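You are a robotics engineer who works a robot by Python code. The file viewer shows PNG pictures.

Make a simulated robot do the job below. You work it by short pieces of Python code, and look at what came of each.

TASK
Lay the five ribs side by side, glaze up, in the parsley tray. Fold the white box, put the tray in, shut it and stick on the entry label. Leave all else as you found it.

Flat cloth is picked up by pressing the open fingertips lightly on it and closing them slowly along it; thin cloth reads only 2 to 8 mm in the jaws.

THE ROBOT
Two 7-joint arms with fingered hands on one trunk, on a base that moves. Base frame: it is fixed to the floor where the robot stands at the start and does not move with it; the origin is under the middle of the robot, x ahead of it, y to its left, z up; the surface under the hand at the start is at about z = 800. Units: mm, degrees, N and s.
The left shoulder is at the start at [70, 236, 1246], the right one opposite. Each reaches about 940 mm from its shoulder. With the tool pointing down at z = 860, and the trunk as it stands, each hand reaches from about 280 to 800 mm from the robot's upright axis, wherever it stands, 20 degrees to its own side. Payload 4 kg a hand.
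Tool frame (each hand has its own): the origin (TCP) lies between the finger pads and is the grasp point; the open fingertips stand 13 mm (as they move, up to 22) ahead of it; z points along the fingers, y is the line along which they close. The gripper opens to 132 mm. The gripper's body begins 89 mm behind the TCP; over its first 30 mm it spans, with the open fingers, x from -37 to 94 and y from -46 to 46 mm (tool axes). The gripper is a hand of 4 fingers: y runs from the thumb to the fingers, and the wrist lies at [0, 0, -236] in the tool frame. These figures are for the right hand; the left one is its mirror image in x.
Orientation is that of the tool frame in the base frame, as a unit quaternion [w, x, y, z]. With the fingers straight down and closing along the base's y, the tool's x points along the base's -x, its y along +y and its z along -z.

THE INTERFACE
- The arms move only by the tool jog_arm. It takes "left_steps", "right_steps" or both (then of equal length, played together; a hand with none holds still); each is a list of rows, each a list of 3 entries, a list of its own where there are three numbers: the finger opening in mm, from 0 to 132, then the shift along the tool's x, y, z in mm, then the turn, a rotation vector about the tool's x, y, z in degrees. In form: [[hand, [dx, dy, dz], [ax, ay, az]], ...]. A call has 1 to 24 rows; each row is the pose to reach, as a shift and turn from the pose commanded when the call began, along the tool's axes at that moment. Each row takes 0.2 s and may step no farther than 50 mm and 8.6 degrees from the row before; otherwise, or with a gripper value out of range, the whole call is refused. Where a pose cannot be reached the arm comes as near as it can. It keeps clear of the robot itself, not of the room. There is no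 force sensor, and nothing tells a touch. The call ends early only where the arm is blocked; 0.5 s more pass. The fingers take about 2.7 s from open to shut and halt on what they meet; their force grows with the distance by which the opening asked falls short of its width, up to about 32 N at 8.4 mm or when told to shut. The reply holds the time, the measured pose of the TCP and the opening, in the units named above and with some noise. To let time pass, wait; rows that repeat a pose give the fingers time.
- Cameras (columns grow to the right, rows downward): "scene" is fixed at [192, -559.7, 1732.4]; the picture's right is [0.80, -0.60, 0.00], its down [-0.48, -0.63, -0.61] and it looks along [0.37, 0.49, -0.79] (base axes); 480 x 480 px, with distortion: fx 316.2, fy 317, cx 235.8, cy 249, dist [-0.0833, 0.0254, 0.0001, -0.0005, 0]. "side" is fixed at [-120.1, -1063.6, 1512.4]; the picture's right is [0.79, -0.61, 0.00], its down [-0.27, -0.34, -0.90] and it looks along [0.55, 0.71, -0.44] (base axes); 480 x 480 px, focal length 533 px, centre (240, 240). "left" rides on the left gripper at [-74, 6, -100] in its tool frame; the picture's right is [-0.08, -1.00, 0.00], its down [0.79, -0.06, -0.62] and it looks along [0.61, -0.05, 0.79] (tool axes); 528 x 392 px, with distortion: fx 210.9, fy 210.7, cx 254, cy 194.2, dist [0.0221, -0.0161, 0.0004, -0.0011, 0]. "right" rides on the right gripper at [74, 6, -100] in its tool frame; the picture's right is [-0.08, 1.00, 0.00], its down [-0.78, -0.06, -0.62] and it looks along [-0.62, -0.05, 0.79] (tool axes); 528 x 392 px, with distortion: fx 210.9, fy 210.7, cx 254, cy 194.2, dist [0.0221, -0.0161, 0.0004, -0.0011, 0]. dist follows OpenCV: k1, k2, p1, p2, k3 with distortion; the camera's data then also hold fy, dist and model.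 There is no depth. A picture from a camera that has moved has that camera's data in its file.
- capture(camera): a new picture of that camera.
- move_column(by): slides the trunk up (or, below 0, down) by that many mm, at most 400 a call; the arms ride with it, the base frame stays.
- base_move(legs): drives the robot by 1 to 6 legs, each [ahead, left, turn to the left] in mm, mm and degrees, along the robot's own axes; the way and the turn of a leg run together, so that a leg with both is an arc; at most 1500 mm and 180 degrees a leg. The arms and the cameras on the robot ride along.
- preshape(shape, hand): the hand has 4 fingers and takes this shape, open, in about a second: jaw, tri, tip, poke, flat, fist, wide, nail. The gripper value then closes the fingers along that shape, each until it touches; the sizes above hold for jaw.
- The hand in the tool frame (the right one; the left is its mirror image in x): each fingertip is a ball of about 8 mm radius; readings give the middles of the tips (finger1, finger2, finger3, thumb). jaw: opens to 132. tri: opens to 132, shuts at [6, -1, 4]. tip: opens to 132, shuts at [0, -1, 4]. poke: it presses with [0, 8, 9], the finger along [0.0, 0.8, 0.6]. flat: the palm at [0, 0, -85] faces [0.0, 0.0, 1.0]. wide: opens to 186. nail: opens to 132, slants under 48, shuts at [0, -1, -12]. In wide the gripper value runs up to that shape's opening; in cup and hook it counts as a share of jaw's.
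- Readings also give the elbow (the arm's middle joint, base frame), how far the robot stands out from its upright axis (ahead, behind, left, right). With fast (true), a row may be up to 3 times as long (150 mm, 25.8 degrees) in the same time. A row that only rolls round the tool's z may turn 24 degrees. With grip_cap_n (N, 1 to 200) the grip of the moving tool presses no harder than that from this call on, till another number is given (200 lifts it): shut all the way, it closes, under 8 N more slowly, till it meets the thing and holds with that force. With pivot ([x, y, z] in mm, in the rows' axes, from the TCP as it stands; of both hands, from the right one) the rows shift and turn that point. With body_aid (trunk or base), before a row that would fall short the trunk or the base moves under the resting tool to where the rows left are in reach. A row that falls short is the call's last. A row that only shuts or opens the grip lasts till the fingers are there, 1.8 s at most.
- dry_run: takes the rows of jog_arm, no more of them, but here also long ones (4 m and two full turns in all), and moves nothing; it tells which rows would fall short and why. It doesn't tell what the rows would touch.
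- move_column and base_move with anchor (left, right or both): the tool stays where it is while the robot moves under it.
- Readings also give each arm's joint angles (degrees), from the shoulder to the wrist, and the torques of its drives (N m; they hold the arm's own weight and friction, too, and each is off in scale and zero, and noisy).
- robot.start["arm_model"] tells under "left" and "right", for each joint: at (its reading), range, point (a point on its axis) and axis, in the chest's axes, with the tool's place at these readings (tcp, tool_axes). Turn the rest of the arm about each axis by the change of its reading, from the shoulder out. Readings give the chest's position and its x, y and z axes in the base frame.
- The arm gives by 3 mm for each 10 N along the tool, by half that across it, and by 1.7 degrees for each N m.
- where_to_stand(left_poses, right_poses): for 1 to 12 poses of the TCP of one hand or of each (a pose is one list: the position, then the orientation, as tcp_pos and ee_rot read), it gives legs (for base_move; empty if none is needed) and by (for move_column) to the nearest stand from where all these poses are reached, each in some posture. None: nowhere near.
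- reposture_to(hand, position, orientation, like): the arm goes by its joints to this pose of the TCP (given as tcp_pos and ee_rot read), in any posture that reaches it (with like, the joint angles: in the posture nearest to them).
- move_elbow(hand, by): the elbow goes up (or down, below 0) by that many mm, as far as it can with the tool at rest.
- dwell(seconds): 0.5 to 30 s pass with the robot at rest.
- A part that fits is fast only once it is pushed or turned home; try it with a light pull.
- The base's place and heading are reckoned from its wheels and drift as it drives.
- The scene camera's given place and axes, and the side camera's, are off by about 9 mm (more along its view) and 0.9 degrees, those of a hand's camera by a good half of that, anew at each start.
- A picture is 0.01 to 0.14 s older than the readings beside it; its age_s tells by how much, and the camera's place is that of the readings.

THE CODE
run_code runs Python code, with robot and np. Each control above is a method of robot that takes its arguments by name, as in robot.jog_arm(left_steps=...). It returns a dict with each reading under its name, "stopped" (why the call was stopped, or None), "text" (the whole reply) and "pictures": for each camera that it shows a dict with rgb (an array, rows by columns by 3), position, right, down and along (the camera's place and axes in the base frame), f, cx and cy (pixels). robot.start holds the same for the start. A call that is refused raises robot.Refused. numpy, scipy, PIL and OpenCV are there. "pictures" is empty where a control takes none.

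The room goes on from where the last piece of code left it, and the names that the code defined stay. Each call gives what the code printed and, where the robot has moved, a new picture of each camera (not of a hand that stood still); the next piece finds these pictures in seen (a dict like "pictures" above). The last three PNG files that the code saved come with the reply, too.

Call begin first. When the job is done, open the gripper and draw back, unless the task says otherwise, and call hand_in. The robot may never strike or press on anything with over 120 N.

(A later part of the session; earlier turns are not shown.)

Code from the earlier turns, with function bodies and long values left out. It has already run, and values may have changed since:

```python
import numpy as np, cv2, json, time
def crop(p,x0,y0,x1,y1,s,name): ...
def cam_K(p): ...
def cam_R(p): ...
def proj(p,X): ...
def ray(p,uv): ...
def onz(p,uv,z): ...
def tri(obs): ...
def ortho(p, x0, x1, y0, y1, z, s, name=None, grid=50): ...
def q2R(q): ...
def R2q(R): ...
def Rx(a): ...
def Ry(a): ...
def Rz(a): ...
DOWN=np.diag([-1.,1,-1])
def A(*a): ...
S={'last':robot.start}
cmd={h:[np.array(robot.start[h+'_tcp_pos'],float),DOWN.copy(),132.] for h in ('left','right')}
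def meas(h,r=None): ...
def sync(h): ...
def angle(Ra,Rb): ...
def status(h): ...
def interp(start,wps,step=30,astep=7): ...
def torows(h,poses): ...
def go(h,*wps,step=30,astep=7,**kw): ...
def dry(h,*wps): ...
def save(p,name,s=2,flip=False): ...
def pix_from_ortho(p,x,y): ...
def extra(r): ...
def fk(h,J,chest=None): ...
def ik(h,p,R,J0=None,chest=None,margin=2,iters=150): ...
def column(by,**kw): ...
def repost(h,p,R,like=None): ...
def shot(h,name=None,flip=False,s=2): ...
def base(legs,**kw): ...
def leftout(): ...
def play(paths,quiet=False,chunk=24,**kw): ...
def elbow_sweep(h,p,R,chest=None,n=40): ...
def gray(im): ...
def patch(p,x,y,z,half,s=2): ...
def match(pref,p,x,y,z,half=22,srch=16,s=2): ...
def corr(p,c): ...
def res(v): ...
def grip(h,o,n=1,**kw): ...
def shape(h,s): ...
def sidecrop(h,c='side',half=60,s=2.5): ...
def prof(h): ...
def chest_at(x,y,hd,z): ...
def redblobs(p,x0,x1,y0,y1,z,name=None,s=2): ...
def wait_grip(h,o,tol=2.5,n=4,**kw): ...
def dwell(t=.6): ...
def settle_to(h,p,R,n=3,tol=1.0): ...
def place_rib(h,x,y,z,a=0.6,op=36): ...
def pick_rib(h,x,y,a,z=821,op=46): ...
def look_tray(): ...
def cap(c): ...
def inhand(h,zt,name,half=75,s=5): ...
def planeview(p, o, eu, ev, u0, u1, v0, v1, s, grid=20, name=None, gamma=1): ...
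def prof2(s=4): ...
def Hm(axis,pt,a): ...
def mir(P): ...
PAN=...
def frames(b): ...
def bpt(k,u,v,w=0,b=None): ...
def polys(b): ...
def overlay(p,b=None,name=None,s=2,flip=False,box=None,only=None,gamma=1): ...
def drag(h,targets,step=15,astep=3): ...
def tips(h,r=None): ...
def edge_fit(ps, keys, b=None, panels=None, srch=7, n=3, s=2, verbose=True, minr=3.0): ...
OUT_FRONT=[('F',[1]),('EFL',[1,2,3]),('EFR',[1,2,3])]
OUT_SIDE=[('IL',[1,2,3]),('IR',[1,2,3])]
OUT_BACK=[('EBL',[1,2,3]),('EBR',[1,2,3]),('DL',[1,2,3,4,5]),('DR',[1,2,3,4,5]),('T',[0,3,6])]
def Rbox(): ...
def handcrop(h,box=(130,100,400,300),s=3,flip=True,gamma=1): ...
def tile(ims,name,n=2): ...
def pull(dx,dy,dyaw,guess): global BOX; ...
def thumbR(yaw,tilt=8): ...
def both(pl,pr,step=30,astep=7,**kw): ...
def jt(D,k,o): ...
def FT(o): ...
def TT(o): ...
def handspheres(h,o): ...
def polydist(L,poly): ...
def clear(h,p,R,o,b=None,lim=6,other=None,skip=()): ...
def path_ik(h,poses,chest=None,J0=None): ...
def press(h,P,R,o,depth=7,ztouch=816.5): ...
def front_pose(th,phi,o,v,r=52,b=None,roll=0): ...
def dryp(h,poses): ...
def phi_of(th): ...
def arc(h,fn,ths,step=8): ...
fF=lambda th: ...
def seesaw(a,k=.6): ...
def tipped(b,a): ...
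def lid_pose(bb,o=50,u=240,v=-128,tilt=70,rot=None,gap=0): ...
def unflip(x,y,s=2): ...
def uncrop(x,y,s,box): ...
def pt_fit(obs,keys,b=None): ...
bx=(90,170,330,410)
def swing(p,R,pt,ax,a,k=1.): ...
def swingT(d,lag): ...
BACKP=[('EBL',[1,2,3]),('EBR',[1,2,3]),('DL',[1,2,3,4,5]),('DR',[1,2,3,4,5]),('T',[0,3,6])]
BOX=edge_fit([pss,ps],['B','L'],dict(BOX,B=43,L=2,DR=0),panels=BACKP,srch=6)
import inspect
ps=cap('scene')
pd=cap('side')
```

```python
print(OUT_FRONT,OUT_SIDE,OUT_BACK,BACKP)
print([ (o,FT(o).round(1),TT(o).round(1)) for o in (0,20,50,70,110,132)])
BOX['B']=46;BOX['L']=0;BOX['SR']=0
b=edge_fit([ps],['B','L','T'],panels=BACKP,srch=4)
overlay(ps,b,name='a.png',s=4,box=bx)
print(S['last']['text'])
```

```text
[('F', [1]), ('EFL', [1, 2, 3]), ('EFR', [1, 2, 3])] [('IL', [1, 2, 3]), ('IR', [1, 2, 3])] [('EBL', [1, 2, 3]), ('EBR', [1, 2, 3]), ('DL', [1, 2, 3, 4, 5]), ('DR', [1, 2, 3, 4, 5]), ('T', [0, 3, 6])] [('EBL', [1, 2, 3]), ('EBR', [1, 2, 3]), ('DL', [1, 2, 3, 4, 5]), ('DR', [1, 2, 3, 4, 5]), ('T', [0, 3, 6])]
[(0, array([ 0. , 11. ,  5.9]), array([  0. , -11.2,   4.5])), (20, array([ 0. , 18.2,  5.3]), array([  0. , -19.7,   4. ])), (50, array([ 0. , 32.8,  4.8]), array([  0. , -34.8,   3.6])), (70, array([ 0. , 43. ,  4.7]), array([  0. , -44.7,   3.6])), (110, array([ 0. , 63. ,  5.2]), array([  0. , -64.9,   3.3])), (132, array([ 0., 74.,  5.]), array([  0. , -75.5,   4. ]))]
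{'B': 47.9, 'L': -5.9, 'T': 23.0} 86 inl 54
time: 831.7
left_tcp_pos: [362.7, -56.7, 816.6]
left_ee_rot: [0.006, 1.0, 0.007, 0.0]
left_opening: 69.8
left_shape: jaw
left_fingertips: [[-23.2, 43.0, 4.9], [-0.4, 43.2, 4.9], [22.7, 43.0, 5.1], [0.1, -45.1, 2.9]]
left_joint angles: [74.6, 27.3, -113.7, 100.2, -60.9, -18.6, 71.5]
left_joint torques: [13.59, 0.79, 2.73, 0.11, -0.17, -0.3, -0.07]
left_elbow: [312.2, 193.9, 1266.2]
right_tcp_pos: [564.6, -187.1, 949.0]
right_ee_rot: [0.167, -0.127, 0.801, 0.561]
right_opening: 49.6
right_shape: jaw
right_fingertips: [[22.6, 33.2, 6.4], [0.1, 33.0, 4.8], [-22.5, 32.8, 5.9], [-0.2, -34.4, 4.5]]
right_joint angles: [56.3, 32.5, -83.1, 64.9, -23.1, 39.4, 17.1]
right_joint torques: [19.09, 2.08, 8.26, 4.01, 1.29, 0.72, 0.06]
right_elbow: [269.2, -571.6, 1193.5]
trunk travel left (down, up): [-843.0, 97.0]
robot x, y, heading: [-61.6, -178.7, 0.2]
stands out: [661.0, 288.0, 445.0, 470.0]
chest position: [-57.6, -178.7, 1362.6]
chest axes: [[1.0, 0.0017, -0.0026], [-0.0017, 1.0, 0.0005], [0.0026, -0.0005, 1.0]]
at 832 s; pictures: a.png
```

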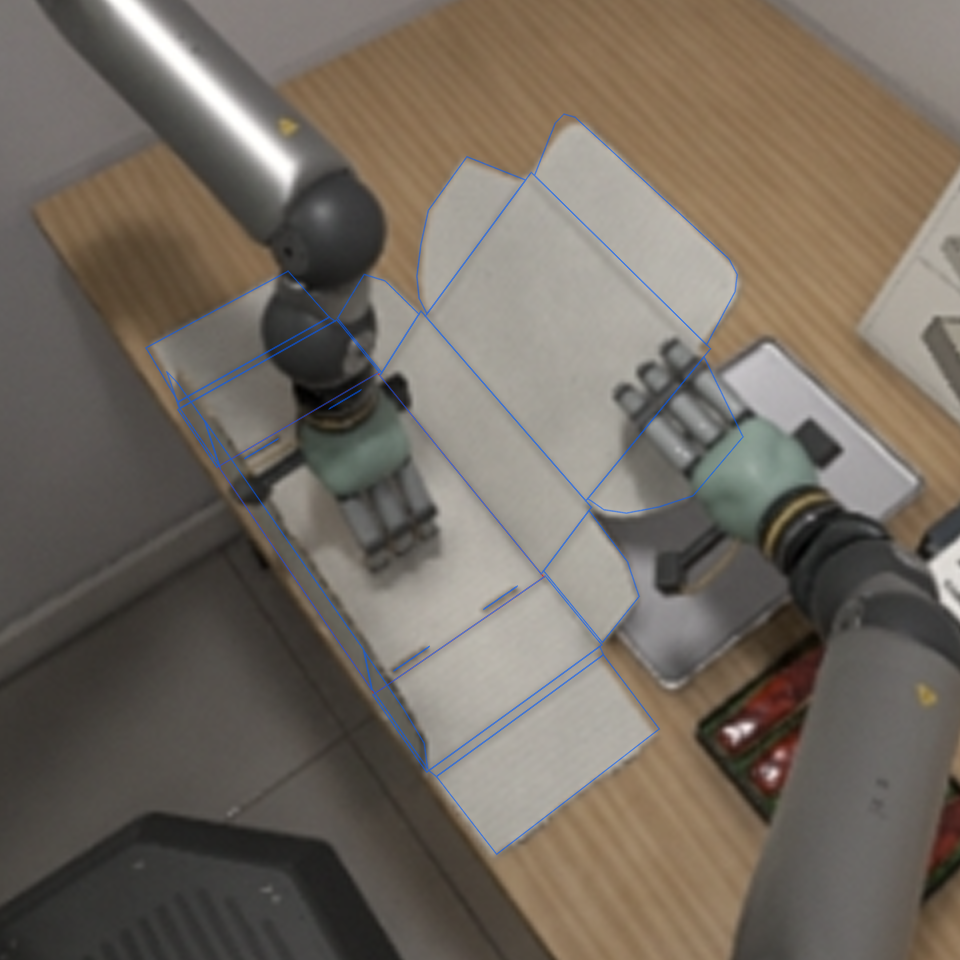

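```python
pr_=shot('right'); pl_=shot('left')
b=dict(BOX); b.update(B=47,L=-3,T=0)
tile([overlay(pr_,b,s=2),overlay(pl_,b,s=2)],'a.png',1)
overlay(pd,b,name='b.png',s=4,box=(60,160,300,400))
overlay(ps,b,name='c.png',s=4,box=bx)
```

```text
at 832 s; pictures: a.png, b.png, c.png
```

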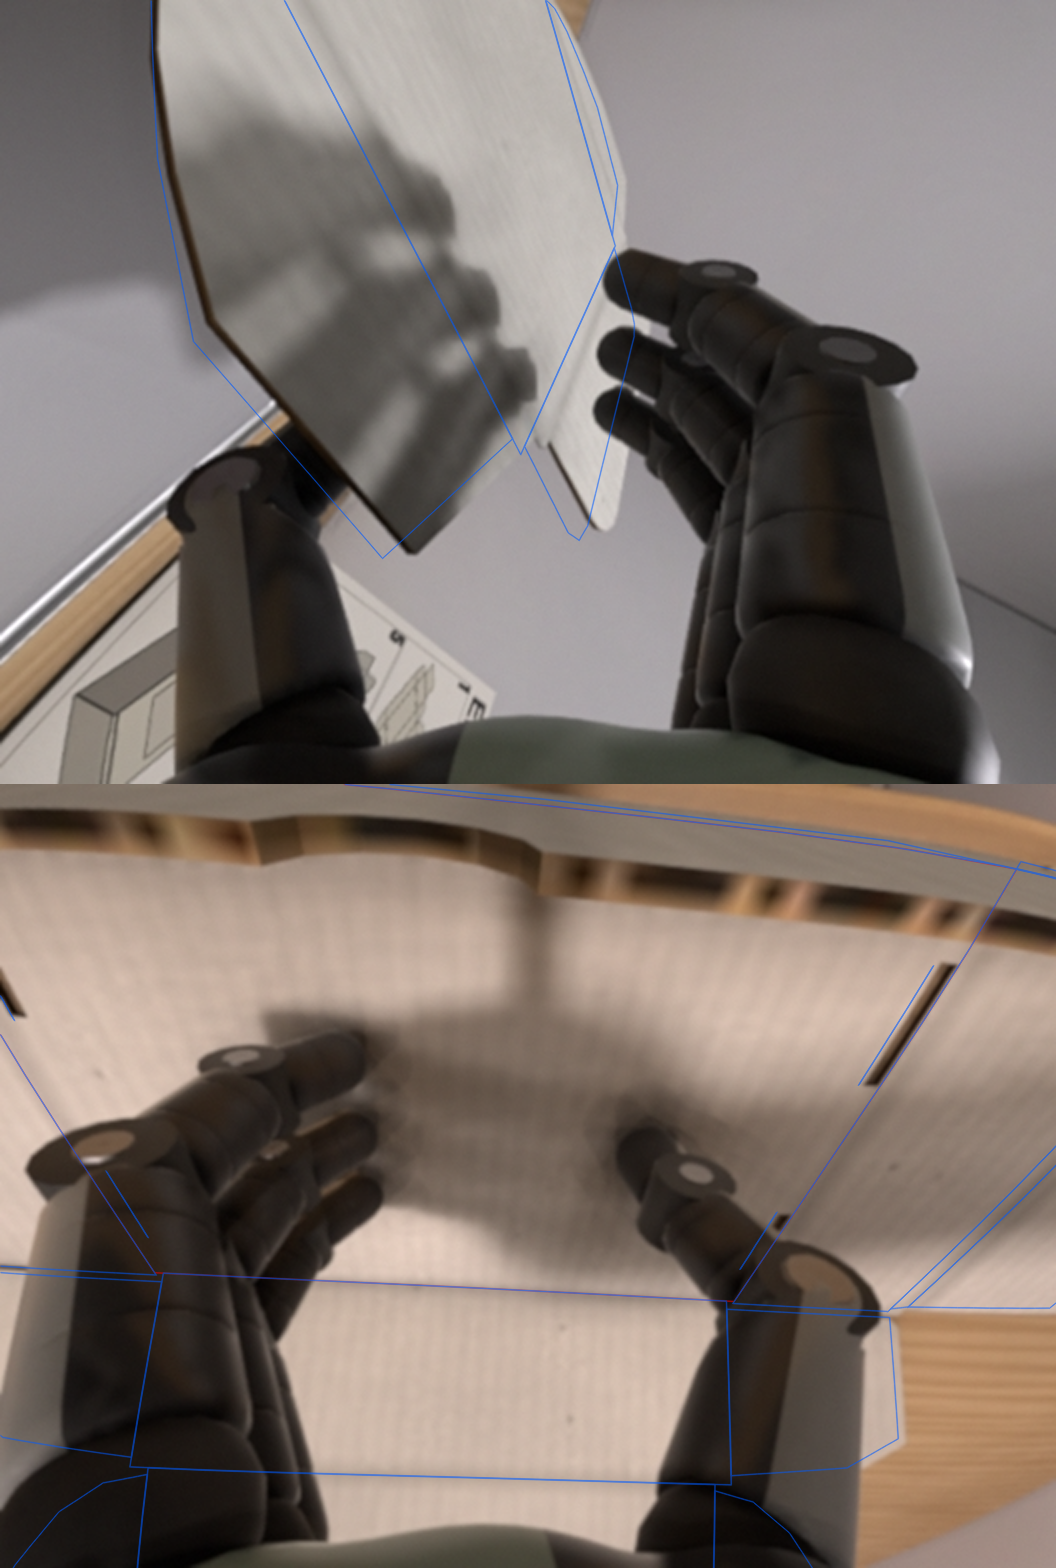

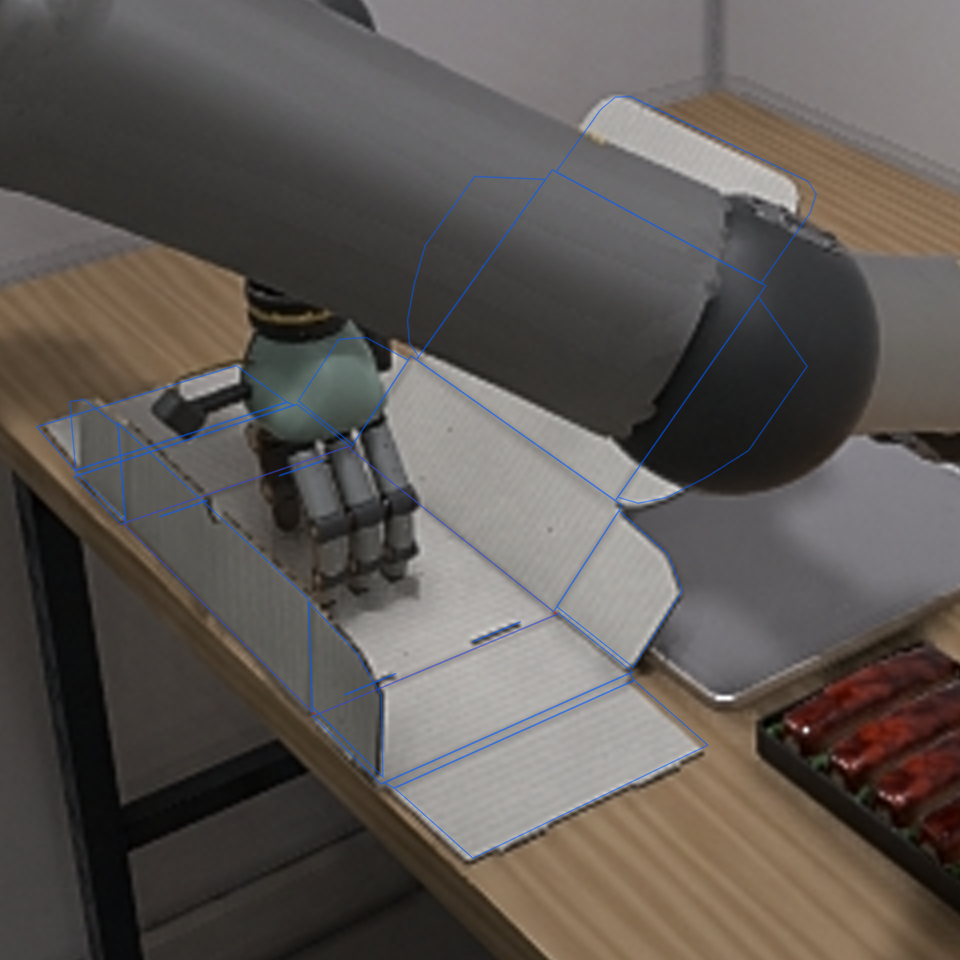

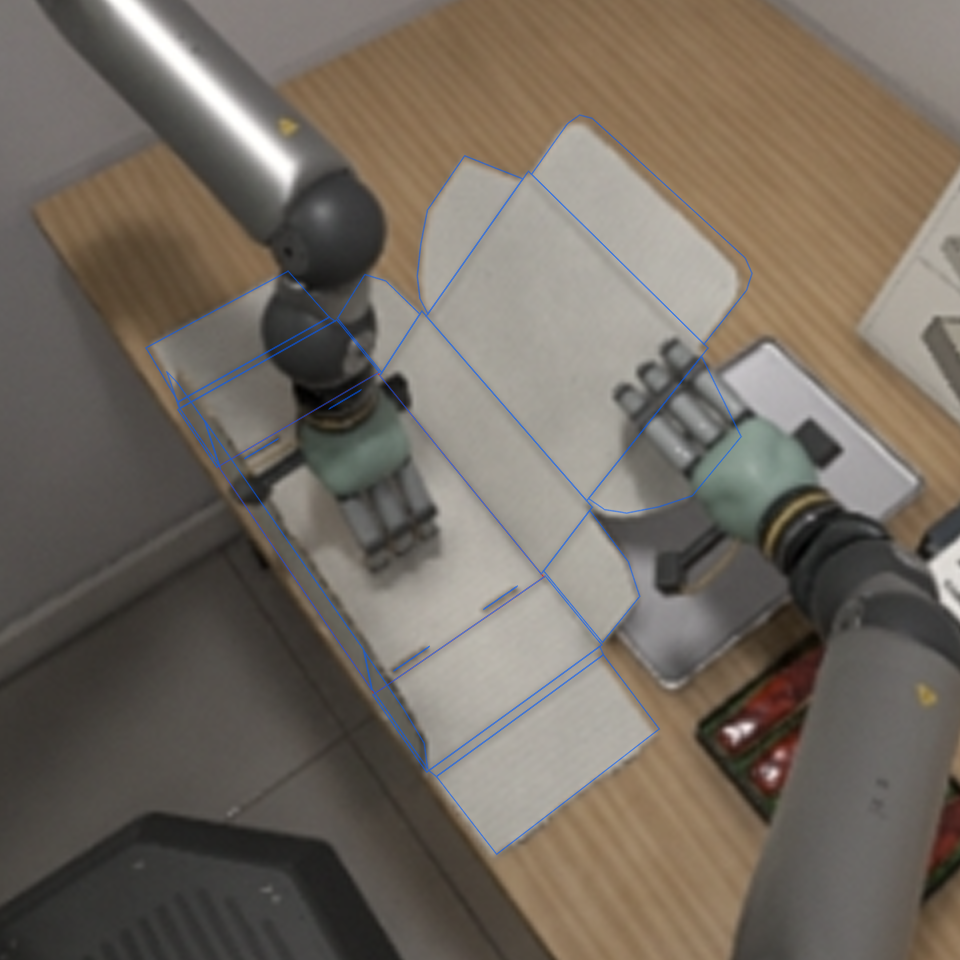

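```python
u2=lambda x,y:A((x+.5)/2-.5,(y+.5)/2-.5)
obs=[(pr_,'DR',280,-178,u2(413,550)),(pr_,'DR',221,-178,u2(211,318)),(pr_,'DR',195,-163,u2(160,50)),
(ps,'DL',280,178,uncrop(465,157,4,bx)),(ps,'EBR',134,-196.5,uncrop(636,597,4,bx)),(pd,'EBR',134,-196.5,uncrop(681,593,4,(60,160))),(pl_,'EBL',134,196.5,u2(906,1441-784))]
b=pt_fit(obs,['B','L'],b)
b2=pt_fit(obs,['B','L','DR'],b)
tile([overlay(pr_,b,s=2)],'a.png',1)
overlay(ps,b,name='c.png',s=4,box=bx)
```

```text
{'B': 63.4, 'L': -24.7} res 14.1
{'B': 64.3, 'L': -23.3, 'DR': -4.3} res 14.3
at 832 s; pictures: a.png, c.png
```

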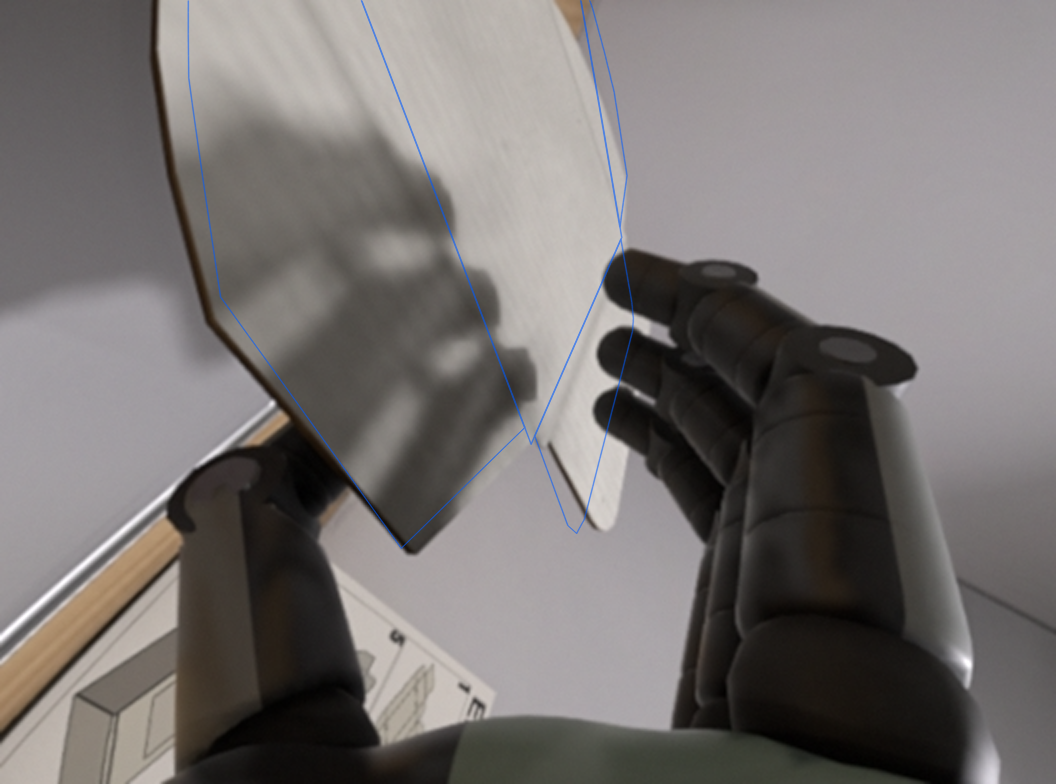

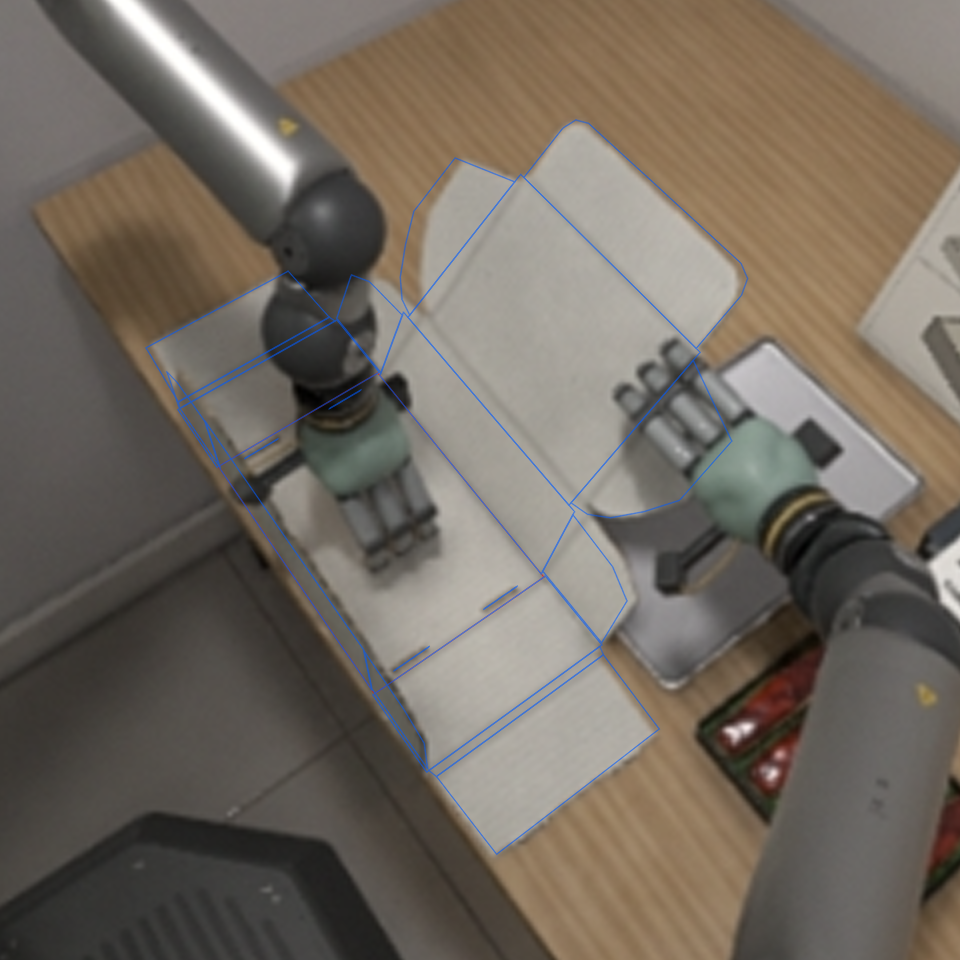

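```python
BOX.update(B=47,L=0,T=0)
def lidgrip(bb,o=50,u=205,v=-120,al=30,lag=0,gap=0,yawin=0):
    T=frames(bb)['L']; c=(T@A(u,v,-2-8.7-gap,1))[:3]; F=T[:3,:3]
    R0=np.array([[-1,0,0],[0,0,1],[0,1,0.]]).T  # columns: tool x,y,z in the lid frame
    R0=np.c_[A(-1,0,0),A(0,0,1),A(0,1,0)]
    R=F@Ry(lag)@Rz(al)@Rx(yawin)@R0
    return c-R@TT(o),R
RL=Rbox()@Rx(4)@Rz(90)@DOWN
PL_=bpt('base',0,248); PL_[2]=816.5
print(RL.round(2), PL_)
for B,L in((47,0),(70,9),(90,12),(105,13),(120,15),(135,17)):
    bb=dict(BOX,B=B,L=L)
    print('B',B,'left',clear('left',PL_,RL,110,bb,lim=12,skip=('IL',)))
    for al,lag in((15,0),(30,0),(30,15),(30,30),(40,20)):
        p,R=lidgrip(bb,al=al,lag=lag); J,e,pts=ik('right',p,R)
        print('   ',al,lag,p.round(),round(e,2),J.round(),clear('right',p,R,50,bb,lim=5))
print(path_ik('left',[(PL_+A(0,0,100),RL),(PL_,RL)]))
```

```text
[[ 0.01 -1.   -0.  ]
 [-1.   -0.01  0.07]
 [-0.07  0.   -1.  ]] [361.71907431 180.32964878 816.5       ]
B 47 left {'table': ('f3tip', 1.7)}
    15 0 [ 513. -190.  911.] 0.0 [  59.   20. -101.   40.  -16.   72.   -7.] {'L': ('thtip', 2.0), 'DR': ('thtip', -0.0)}
    30 0 [ 514. -189.  912.] 0.0 [  67.   12. -116.   32.  -21.   78.   -8.] {'L': ('thtip', 2.0), 'DR': ('thtip', -0.0)}
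    30 15 [ 521. -189.  917.] 0.07 [  59.    0. -117.    4.    0.   99.   23.] {'L': ('thtip', 2.0), 'DR': ('thtip', -0.0)}
    30 30 [ 530. -189.  920.] 0.2 [  60.    6. -113.   16.    0.   98.   37.] {'L': ('thtip', 2.0), 'DR': ('thtip', -0.0)}
    40 20 [ 524. -189.  919.] 0.2 [  65.    4. -123.   16.    0.   99.   28.] {'L': ('thtip', 2.0), 'DR': ('palm', -4.4)}
B 70 left {'table': ('f3tip', 1.7)}
    15 0 [ 456. -190.  928.] 0.0 [  59.   39. -101.   76.   -7.   46.  -32.] {'L': ('thtip', 2.0), 'DR': ('thtip', -0.0)}
    30 0 [ 456. -190.  928.] 0.0 [  70.   38. -107.   83.  -18.   35.  -31.] {'L': ('thtip', 2.0), 'DR': ('thtip', -0.0)}
    30 15 [ 460. -190.  937.] 0.0 [  71.   34. -107.   74.  -24.   47.  -21.] {'L': ('thtip', 2.0), 'DR': ('thtip', -0.0)}
    30 30 [ 465. -190.  944.] 0.0 [  71.   28. -108.   63.  -28.   60.  -12.] {'L': ('thtip', 2.0), 'DR': ('thtip', -0.0)}
    40 20 [ 462. -190.  940.] 0.0 [  78.   27. -114.   69.  -31.   51.  -18.] {'L': ('thtip', 2.0), 'DR': ('palm', -4.4)}
B 90 left {'table': ('f3tip', 1.7)}
    15 0 [ 410. -191.  922.] 0.0 [  55.   46. -104.   90.    1.   35.  -55.] {'L': ('thtip', 2.0), 'DR': ('thtip', -0.0)}
    30 0 [ 410. -190.  923.] 0.0 [  64.   48. -107.  101.   -9.   15.  -53.] {'L': ('thtip', 2.0), 'DR': ('thtip', -0.0)}
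    30 15 [ 410. -190.  932.] 0.0 [  67.   46. -106.   97.  -16.   24.  -39.] {'L': ('thtip', 2.0), 'DR': ('thtip', 0.0)}
    30 30 [ 412. -190.  941.] 0.0 [  69.   42. -105.   90.  -22.   34.  -27.] {'L': ('thtip', 2.0), 'DR': ('thtip', -0.0)}
    40 20 [ 410. -190.  936.] 0.0 [  74.   42. -108.   98.  -26.   20.  -31.] {'L': ('thtip', 2.0), 'DR': ('palm', -4.4)}
B 105 left {'DL': ('lump', 11.9), 'table': ('f3tip', 1.7)}
    15 0 [ 380. -191.  908.] 0.0 [  52.   48. -107.   94.    9.   30.  -72.] {'L': ('thtip', 2.0), 'DR': ('thtip', -0.0)}
    30 0 [ 379. -191.  909.] 0.0 [  56.   51. -108.  107.    3.    7.  -72.] {'L': ('thtip', 2.0), 'DR': ('thtip', -0.0)}
    30 15 [ 376. -191.  918.] 0.0 [  61.   51. -107.  106.   -7.   12.  -56.] {'L': ('thtip', 2.0), 'DR': ('thtip', 0.0)}
    30 30 [ 376. -191.  927.] 0.0 [  64.   49. -105.  102.  -15.   19.  -42.] {'L': ('thtip', 2.0), 'DR': ('thtip', -0.0)}
    40 20 [ 376. -190.  921.] 0.0 [  68.   49. -108.  110.  -18.    2.  -46.] {'L': ('thtip', 2.0), 'DR': ('palm', -4.4)}
B 120 left {'DL': ('lump', 0.9), 'table': ('f3tip', 1.7)}
    15 0 [ 353. -191.  886.] 0.0 [  47.   47. -110.   93.   18.   29.  -90.] {'L': ('thtip', 2.0), 'DR': ('thtip', 0.0), 'EFR': ('f3mid', -4.6)}
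    30 0 [ 353. -191.  887.] 0.0 [  47.   51. -110.  106.   18.    6.  -94.] {'F': ('f3mid', 3.3), 'L': ('thtip', 2.0), 'DR': ('thtip', 0.0), 'EFR': ('f3mid', -2.8)}
    30 15 [ 348. -191.  894.] 0.0 [  52.   52. -109.  109.    6.    5.  -78.] {'L': ('thtip', 2.0), 'DR': ('thtip', 0.0), 'EFR': ('f1mid', 2.9)}
    30 30 [ 345. -191.  903.] 0.0 [  56.   52. -107.  109.   -4.    8.  -62.] {'L': ('thtip', 2.0), 'DR': ('thtip', 0.0)}
    40 20 [ 346. -191.  897.] 0.0 [  57.   52. -109.  116.   -1.  -10.  -70.] {'L': ('thtip', 2.0), 'DR': ('palm', -4.4)}
B 135 left {'table': ('f3tip', 1.7)}
    15 0 [ 335. -191.  858.] 0.0 [  41.   43. -112.   87.   29.   32. -106.] {'F': ('f3dist', -0.5), 'L': ('thtip', 2.0), 'DR': ('thtip', 0.0), 'EFR': ('f3mid', -10.1), 'SR': ('f1mid', -5.0), 'table': ('f1mid', -3.0)}
    30 0 [ 334. -191.  858.] 0.0 [  38.   46. -112.   99.   33.   11. -112.] {'F': ('f3dist', -5.5), 'L': ('thtip', 2.0), 'DR': ('thtip', 0.0), 'EFR': ('f2prox', -11.2), 'SR': ('f1dist', 1.0), 'table': ('f1dist', 3.0)}
    30 15 [ 327. -191.  864.] 0.0 [  42.   50. -111.  105.   22.    7.  -99.] {'F': ('f3dist', -9.0), 'L': ('thtip', 2.0), 'DR': ('thtip', 0.0), 'EFR': ('f2mid', -8.7)}
    30 30 [ 321. -191.  871.] 0.0 [  47.   52. -110.  108.   11.    5.  -84.] {'F': ('f3tip', -5.1), 'L': ('thtip', 2.0), 'DR': ('thtip', -0.0), 'EFR': ('f1mid', -9.4)}
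    40 20 [ 324. -191.  866.] 0.0 [  44.   51. -112.  113.   20.  -10.  -97.] {'F': ('f3dist', -7.0), 'L': ('thtip', 2.0), 'DR': ('palm', -4.4), 'EFR': ('f2dist', -8.6)}
(np.float64(0.0), 342, array([[ 101.10281536,   58.32259486, -131.60719079,  113.36458093,
         -61.2249392 ,   -9.23273456,  -38.16786998],
       [  87.31202768,   51.55925346, -133.71334489,  101.69068489,
         -48.04509868,  -12.75084916,  -42.32244055]]))
at 832 s; pictures: none, as the robot has not moved
```

```python
def minclear(h,p,R,o,b,contact=(),skip=()):
    N,C,r=handspheres(h,o); W=C@R.T+p; T=frames(b); best=(1e9,None,None); N=np.array(N)
    for k in PAN:
        if k in skip: continue
        L=(W-T[k][:3,3])@T[k][:3,:3]; d=polydist(L,PAN[k][3])-r-1
        for kk,nm in contact:
            if kk==k: d=np.where(np.char.startswith(N,nm),1e9,d)
        i=d.argmin()
        if d[i]<best[0]: best=(round(float(d[i]),1),k,str(N[i]))
    d=np.hypot(np.maximum(0,278-W[:,1]*.017-W[:,0]),np.maximum(0,W[:,2]-800))-r; i=d.argmin()
    if d[i]<best[0] and 'table' not in skip: best=(round(float(d[i]),1),'table',str(N[i]))
    return best
import itertools
ct=[('L','thtip'),('DR','thtip'),('L','thdist'),('DR','thdist')]
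res_=[]
bb=dict(BOX,B=136,L=17)
for o,al,lag,yi,u,v in itertools.product((20,30),(10,20,30),(15,30,45),(-15,-8,0,8),(205,220),(-112,-125)):
    p,R=lidgrip(bb,o=o,u=u,v=v,al=al,lag=lag,yawin=yi); res_.append((minclear('right',p,R,o,bb,ct),(o,al,lag,yi,u,v),clear('right',p,R,o,bb,lim=-.5)))
res_.sort(key=lambda r:-r[0][0])
for r in res_[:15]: print(r)
```

```text
((-1.1, 'EFR', 'f2mid'), (20, 10, 30, 8, 205, -112), {'EFR': ('f2mid', -1.1)})
((-1.1, 'EFR', 'f2mid'), (20, 10, 30, 8, 205, -125), {'EFR': ('f2mid', -1.1)})
((-4.8, 'EFR', 'f2mid'), (20, 20, 30, 8, 205, -125), {'DR': ('f3prox', -0.9), 'EFR': ('f2mid', -4.8)})
((-5.9, 'EFR', 'f2mid'), (20, 10, 30, 0, 205, -112), {'F': ('f3dist', -3.0), 'EFR': ('f2mid', -5.9)})
((-5.9, 'EFR', 'f2mid'), (20, 10, 30, 0, 205, -125), {'EFR': ('f2mid', -5.9)})
((-5.9, 'EFR', 'f2mid'), (30, 10, 45, 8, 205, -125), {'DR': ('f3tip', -1.9), 'EFR': ('f2mid', -5.9)})
((-6.4, 'EFR', 'f2mid'), (20, 10, 15, 8, 220, -112), {'F': ('f3dist', -6.2), 'EFR': ('f2mid', -6.4)})
((-6.4, 'EFR', 'f2mid'), (20, 10, 15, 8, 220, -125), {'EFR': ('f2mid', -6.4)})
((-7.2, 'DR', 'f3prox'), (30, 10, 45, 8, 205, -112), {'L': ('f3tip', -1.9), 'DR': ('f3prox', -7.2), 'EFR': ('f2mid', -6.7)})
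((-7.3, 'F', 'f2dist'), (30, 30, 45, -15, 220, -112), {'F': ('f2dist', -7.3), 'DR': ('palm', -4.3), 'EFR': ('f1dist', -5.9)})
((-7.3, 'F', 'f2dist'), (30, 30, 45, -15, 220, -125), {'F': ('f2dist', -7.3), 'EFR': ('f1dist', -7.0)})
((-7.4, 'EFR', 'f1dist'), (30, 10, 45, 0, 220, -112), {'F': ('f2dist', -5.7), 'L': ('f3tip', -0.8), 'DR': ('f3prox', -1.0), 'EFR': ('f1dist', -7.4)})
((-7.4, 'EFR', 'f1dist'), (30, 10, 45, 0, 220, -125), {'F': ('f2tip', -3.0), 'DR': ('f3tip', -0.8), 'EFR': ('f1dist', -7.4)})
((-7.4, 'EFR', 'f1mid'), (30, 30, 30, -15, 220, -112), {'F': ('f2dist', -6.3), 'DR': ('palm', -5.4), 'EFR': ('f1mid', -7.4)})
((-7.4, 'EFR', 'f1mid'), (30, 30, 30, -15, 220, -125), {'F': ('f2dist', -6.2), 'EFR': ('f1mid', -7.4)})
at 832 s; pictures: none, as the robot has not moved
```

```python
p0=cmd['left'][0].copy()
go('left',(p0+A(0,0,30),None,70),(p0+A(0,20,90),None,70),quiet=True)
go('left',(A(360,150,900),Rbox()@Rz(110)@DOWN,110),(PL_+A(0,0,60),RL,110))
press('left',PL_,RL,110,depth=9)
status('left')
ps=cap('scene'); overlay(ps,name='a.png',s=4,box=bx)
```

```text
left t 839.8 pos [361.1 180.3 877.2] err [-0.6 -0.   0.7] rot err [ 0.1 -0.  -0.1] open 110.4 J [91.0, 58.9, -124.8, 110.1, -60.4, -13.5, -41.1] elbow [208.1, 348.0, 1343.6]
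press left [363.  181.2 815.1] dJ1 -7.0 elbow [222.1, 327.6, 1307.9]
left t 844.5 pos [363.  181.2 815.1] err [1.3 0.9 7.6] rot err [-0.5  0.6 -0.3] open 110.5 J [80.1, 55.1, -122.1, 100.5, -53.7, -14.7, -46.4] elbow [222.1, 327.6, 1307.9]
at 844 s; pictures: scene, left, side, a.png
```

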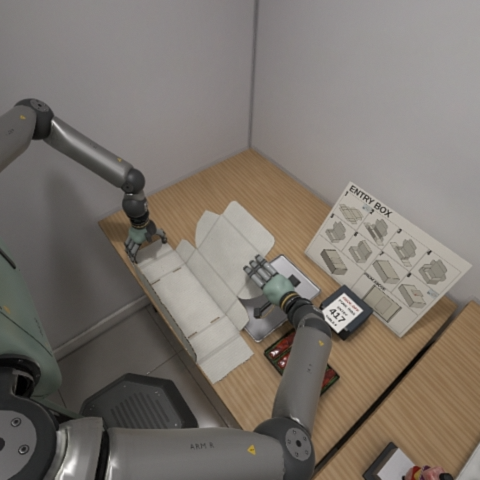

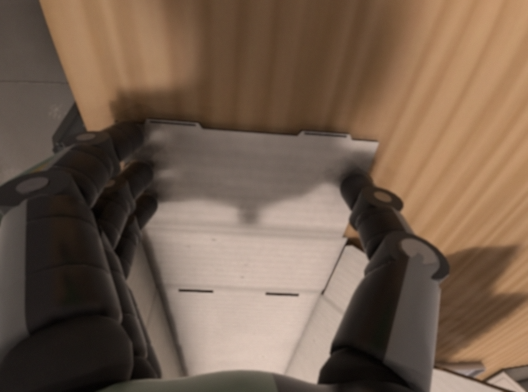

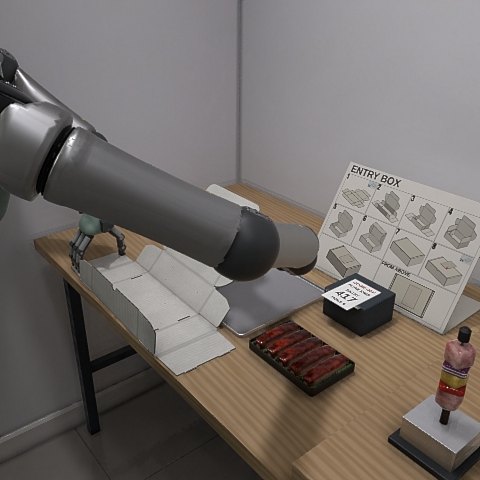

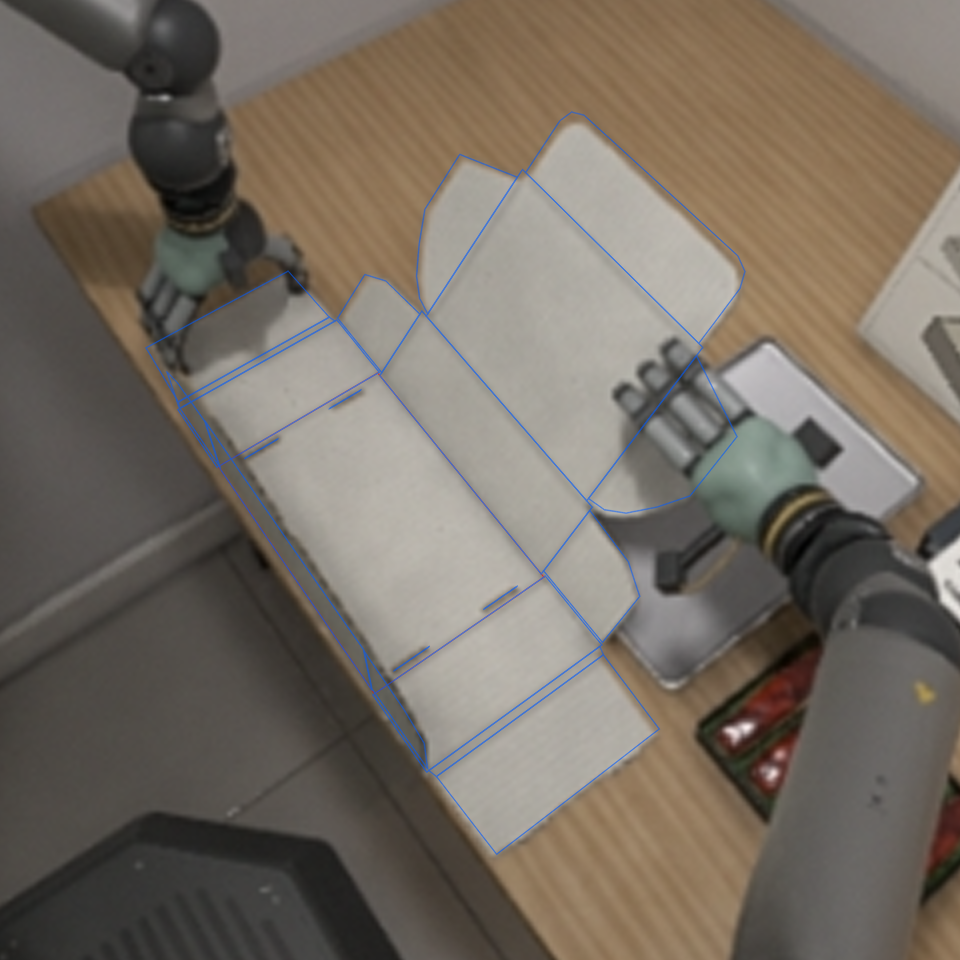

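```python
def gp(B,gap=0,L=None):
    L=np.interp(B,[47,75,136],[0,12,17]) if L is None else L
    o=float(np.interp(B,[47,100],[30,20]))
    p,R=lidgrip(dict(BOX,B=B,L=L),o=o,u=205,v=-118,al=np.interp(B,[47,110],[15,10]),lag=np.interp(B,[47,70,125],[0,5,30]),yawin=np.interp(B,[47,100],[4,8]),gap=gap)
    return p,R,o
for B in (47,60,75,90,105,120,130):
    p,R,o=gp(B); print(B,p.round(),minclear('right',p,R,o,dict(BOX,B=B,L=np.interp(B,[47,75,136],[0,12,17])),ct))
dryp('right',[gp(47,4)[:2]]+[gp(B)[:2] for B in range(47,136,8)])
p,R,o=gp(47,4)
go('right',(p,R,40),step=15,astep=5)
go('right',*[gp(B) for B in range(47,101,4)],step=12,astep=6)
dwell()
ps=cap('scene'); pd=cap('side')
b=dict(BOX,B=99,L=14)
b=edge_fit([ps,pd],['B','L','x','y','yaw'],b,panels=[('EBL',[1,2,3]),('EBR',[1,2,3]),('DL',[1,2,3,4,5]),('IR',[1,2,3]),('IL',[1,2,3])],srch=4)
overlay(ps,b,name='a.png',s=4,box=bx); overlay(pd,b,name='b.png',s=4,box=(60,160,300,400))
```

```text
47 [ 521. -189.  904.] (9.3, 'DR', 'thmid')
60 [ 493. -190.  920.] (10.0, 'DR', 'thmid')
75 [ 456. -191.  930.] (10.7, 'DR', 'thmid')
90 [ 423. -192.  930.] (11.4, 'DR', 'thmid')
105 [ 391. -192.  922.] (8.2, 'DR', 'f3tip')
120 [ 360. -192.  905.] (3.8, 'DR', 'f3tip')
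130 [ 343. -192.  889.] (2.3, 'DR', 'f3tip')
every row is in reach
right t 846.5 pos [ 522.7 -189.3  902.6] err [-1.2  0.1  1. ] rot err [-0.1 -0.1 -0.4] open 40.1 J [54.1, 5.7, -104.8, 10.6, 2.8, 90.9, 8.1] elbow [285.7, -415.5, 1151.5]
right t 849.8 pos [ 401.  -193.4  925.8] err [-2.7 -1.5 -0.6] rot err [ 0.4 -0.2 -0. ] open 22.4 J [67.2, 37.4, -125.9, 80.7, 21.8, 47.4, -33.4] elbow [270.5, -603.2, 1238.2]
{'B': 100.1, 'L': 15.5, 'x': 360.2, 'y': -70.0, 'yaw': -0.8} 155 inl 104
at 850 s; pictures: scene, right, side, a.png, b.png
```

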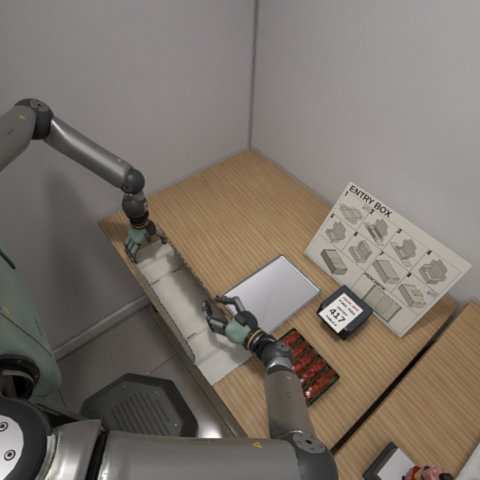

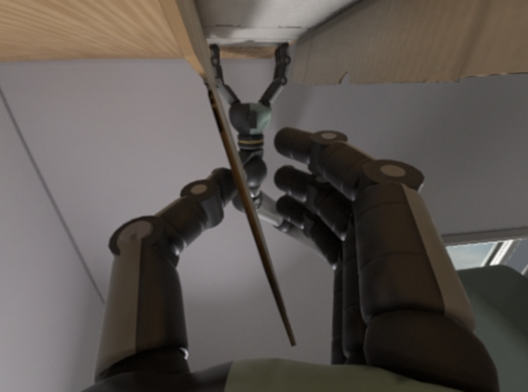

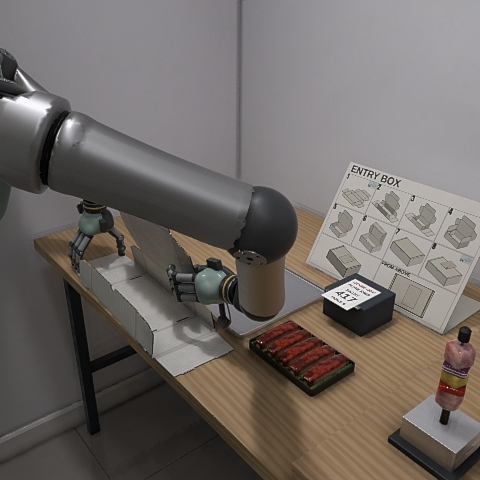

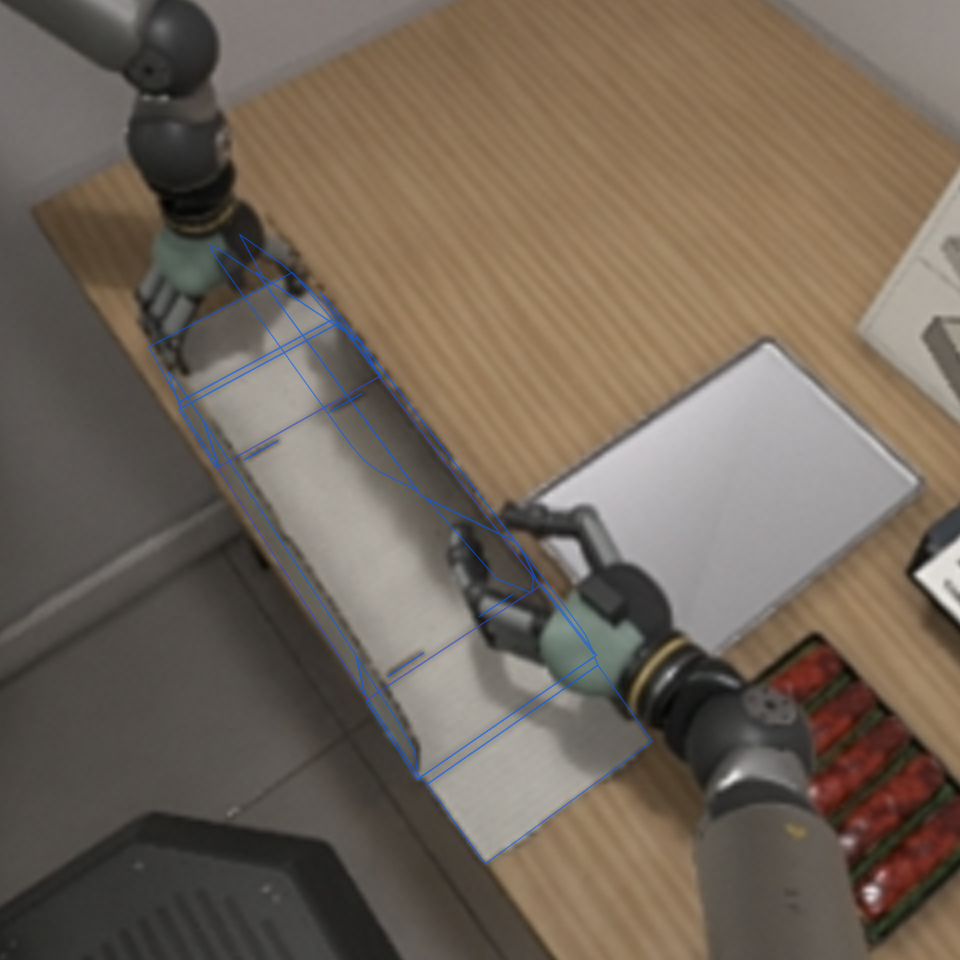

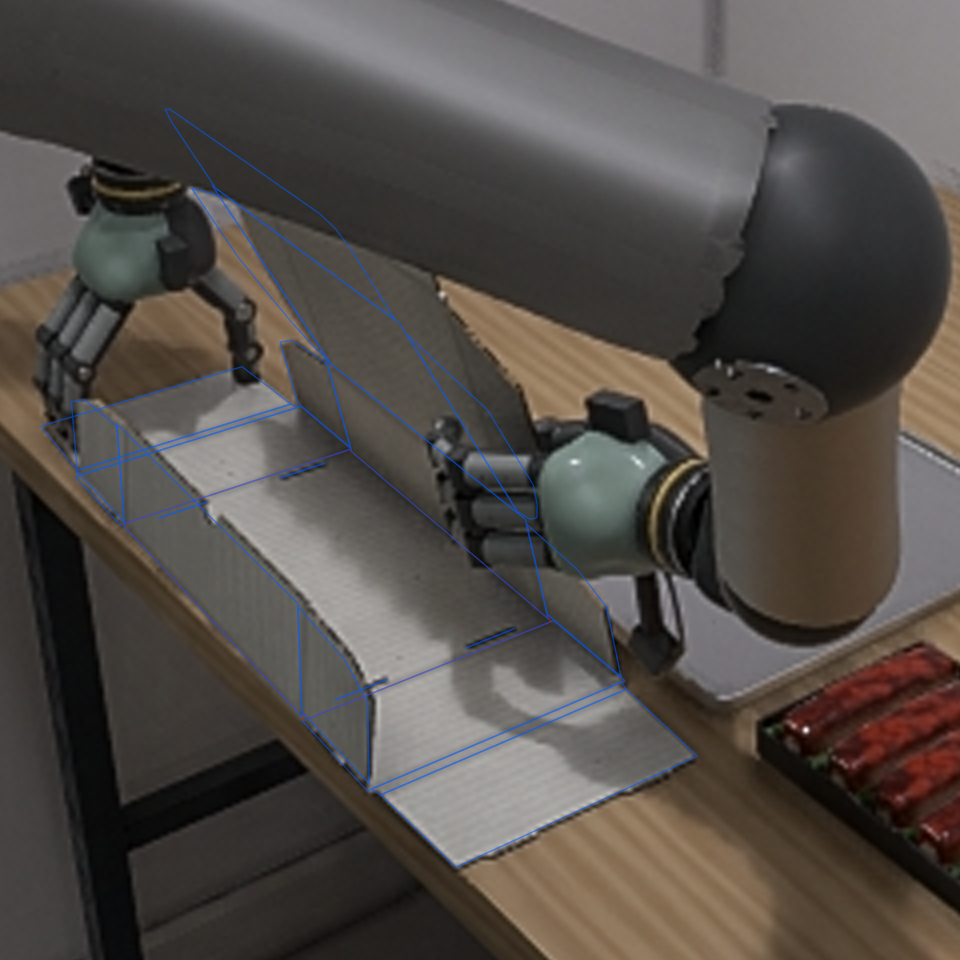

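```python
BOX.update(x=b['x'],y=b['y'],yaw=b['yaw'])
def gp(B,gap=0,L=None):
    L=np.interp(B,[47,75,136],[0,8,12]) if L is None else L
    o=float(np.interp(B,[47,100],[30,20]))
    p,R=lidgrip(dict(BOX,B=B,L=L),o=o,u=205,v=-118,al=np.interp(B,[47,110],[15,10]),lag=np.interp(B,[47,70,125],[0,5,28]),yawin=np.interp(B,[47,100],[4,8]),gap=gap)
    return p,R,o
print(gp(99)[0],cmd['right'][0])
dryp('right',[gp(B)[:2] for B in range(103,136,4)])
go('right',*[gp(B) for B in range(102,119,4)],step=12,astep=6)
dwell()
ps=cap('scene'); pd=cap('side'); pl_=shot('left'); pr_=shot('right')
b=dict(BOX,B=117,L=10)
b=edge_fit([ps,pd],['B','L','x','y','yaw'],b,panels=[('EBL',[1,2,3]),('EBR',[1,2,3]),('DL',[1,2,3,4,5]),('T',[0,3,6]),('IR',[1,2,3]),('IL',[1,2,3])],srch=4)
overlay(ps,b,name='a.png',s=4,box=bx); overlay(pd,b,name='b.png',s=4,box=(60,160,300,400)); tile([overlay(pl_,b,s=2),overlay(pr_,b,s=2)],'c.png',1)
```

```text
[ 401.07122209 -195.13208577  928.09582578] [ 403.73359916 -191.87195776  926.3502758 ]
every row is in reach
right t 851.9 pos [ 357.3 -196.4  910.2] err [-3.3 -1.8 -0.6] rot err [-0.   0.1 -0.3] open 20.0 J [64.3, 41.4, -127.0, 88.4, 21.5, 40.6, -48.2] elbow [251.1, -621.6, 1228.1]
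{'B': 129.8, 'L': -7.5, 'x': 361.3, 'y': -70.2, 'yaw': -1.3} 188 inl 118
at 853 s; pictures: scene, right, side, a.png, b.png, c.png
```

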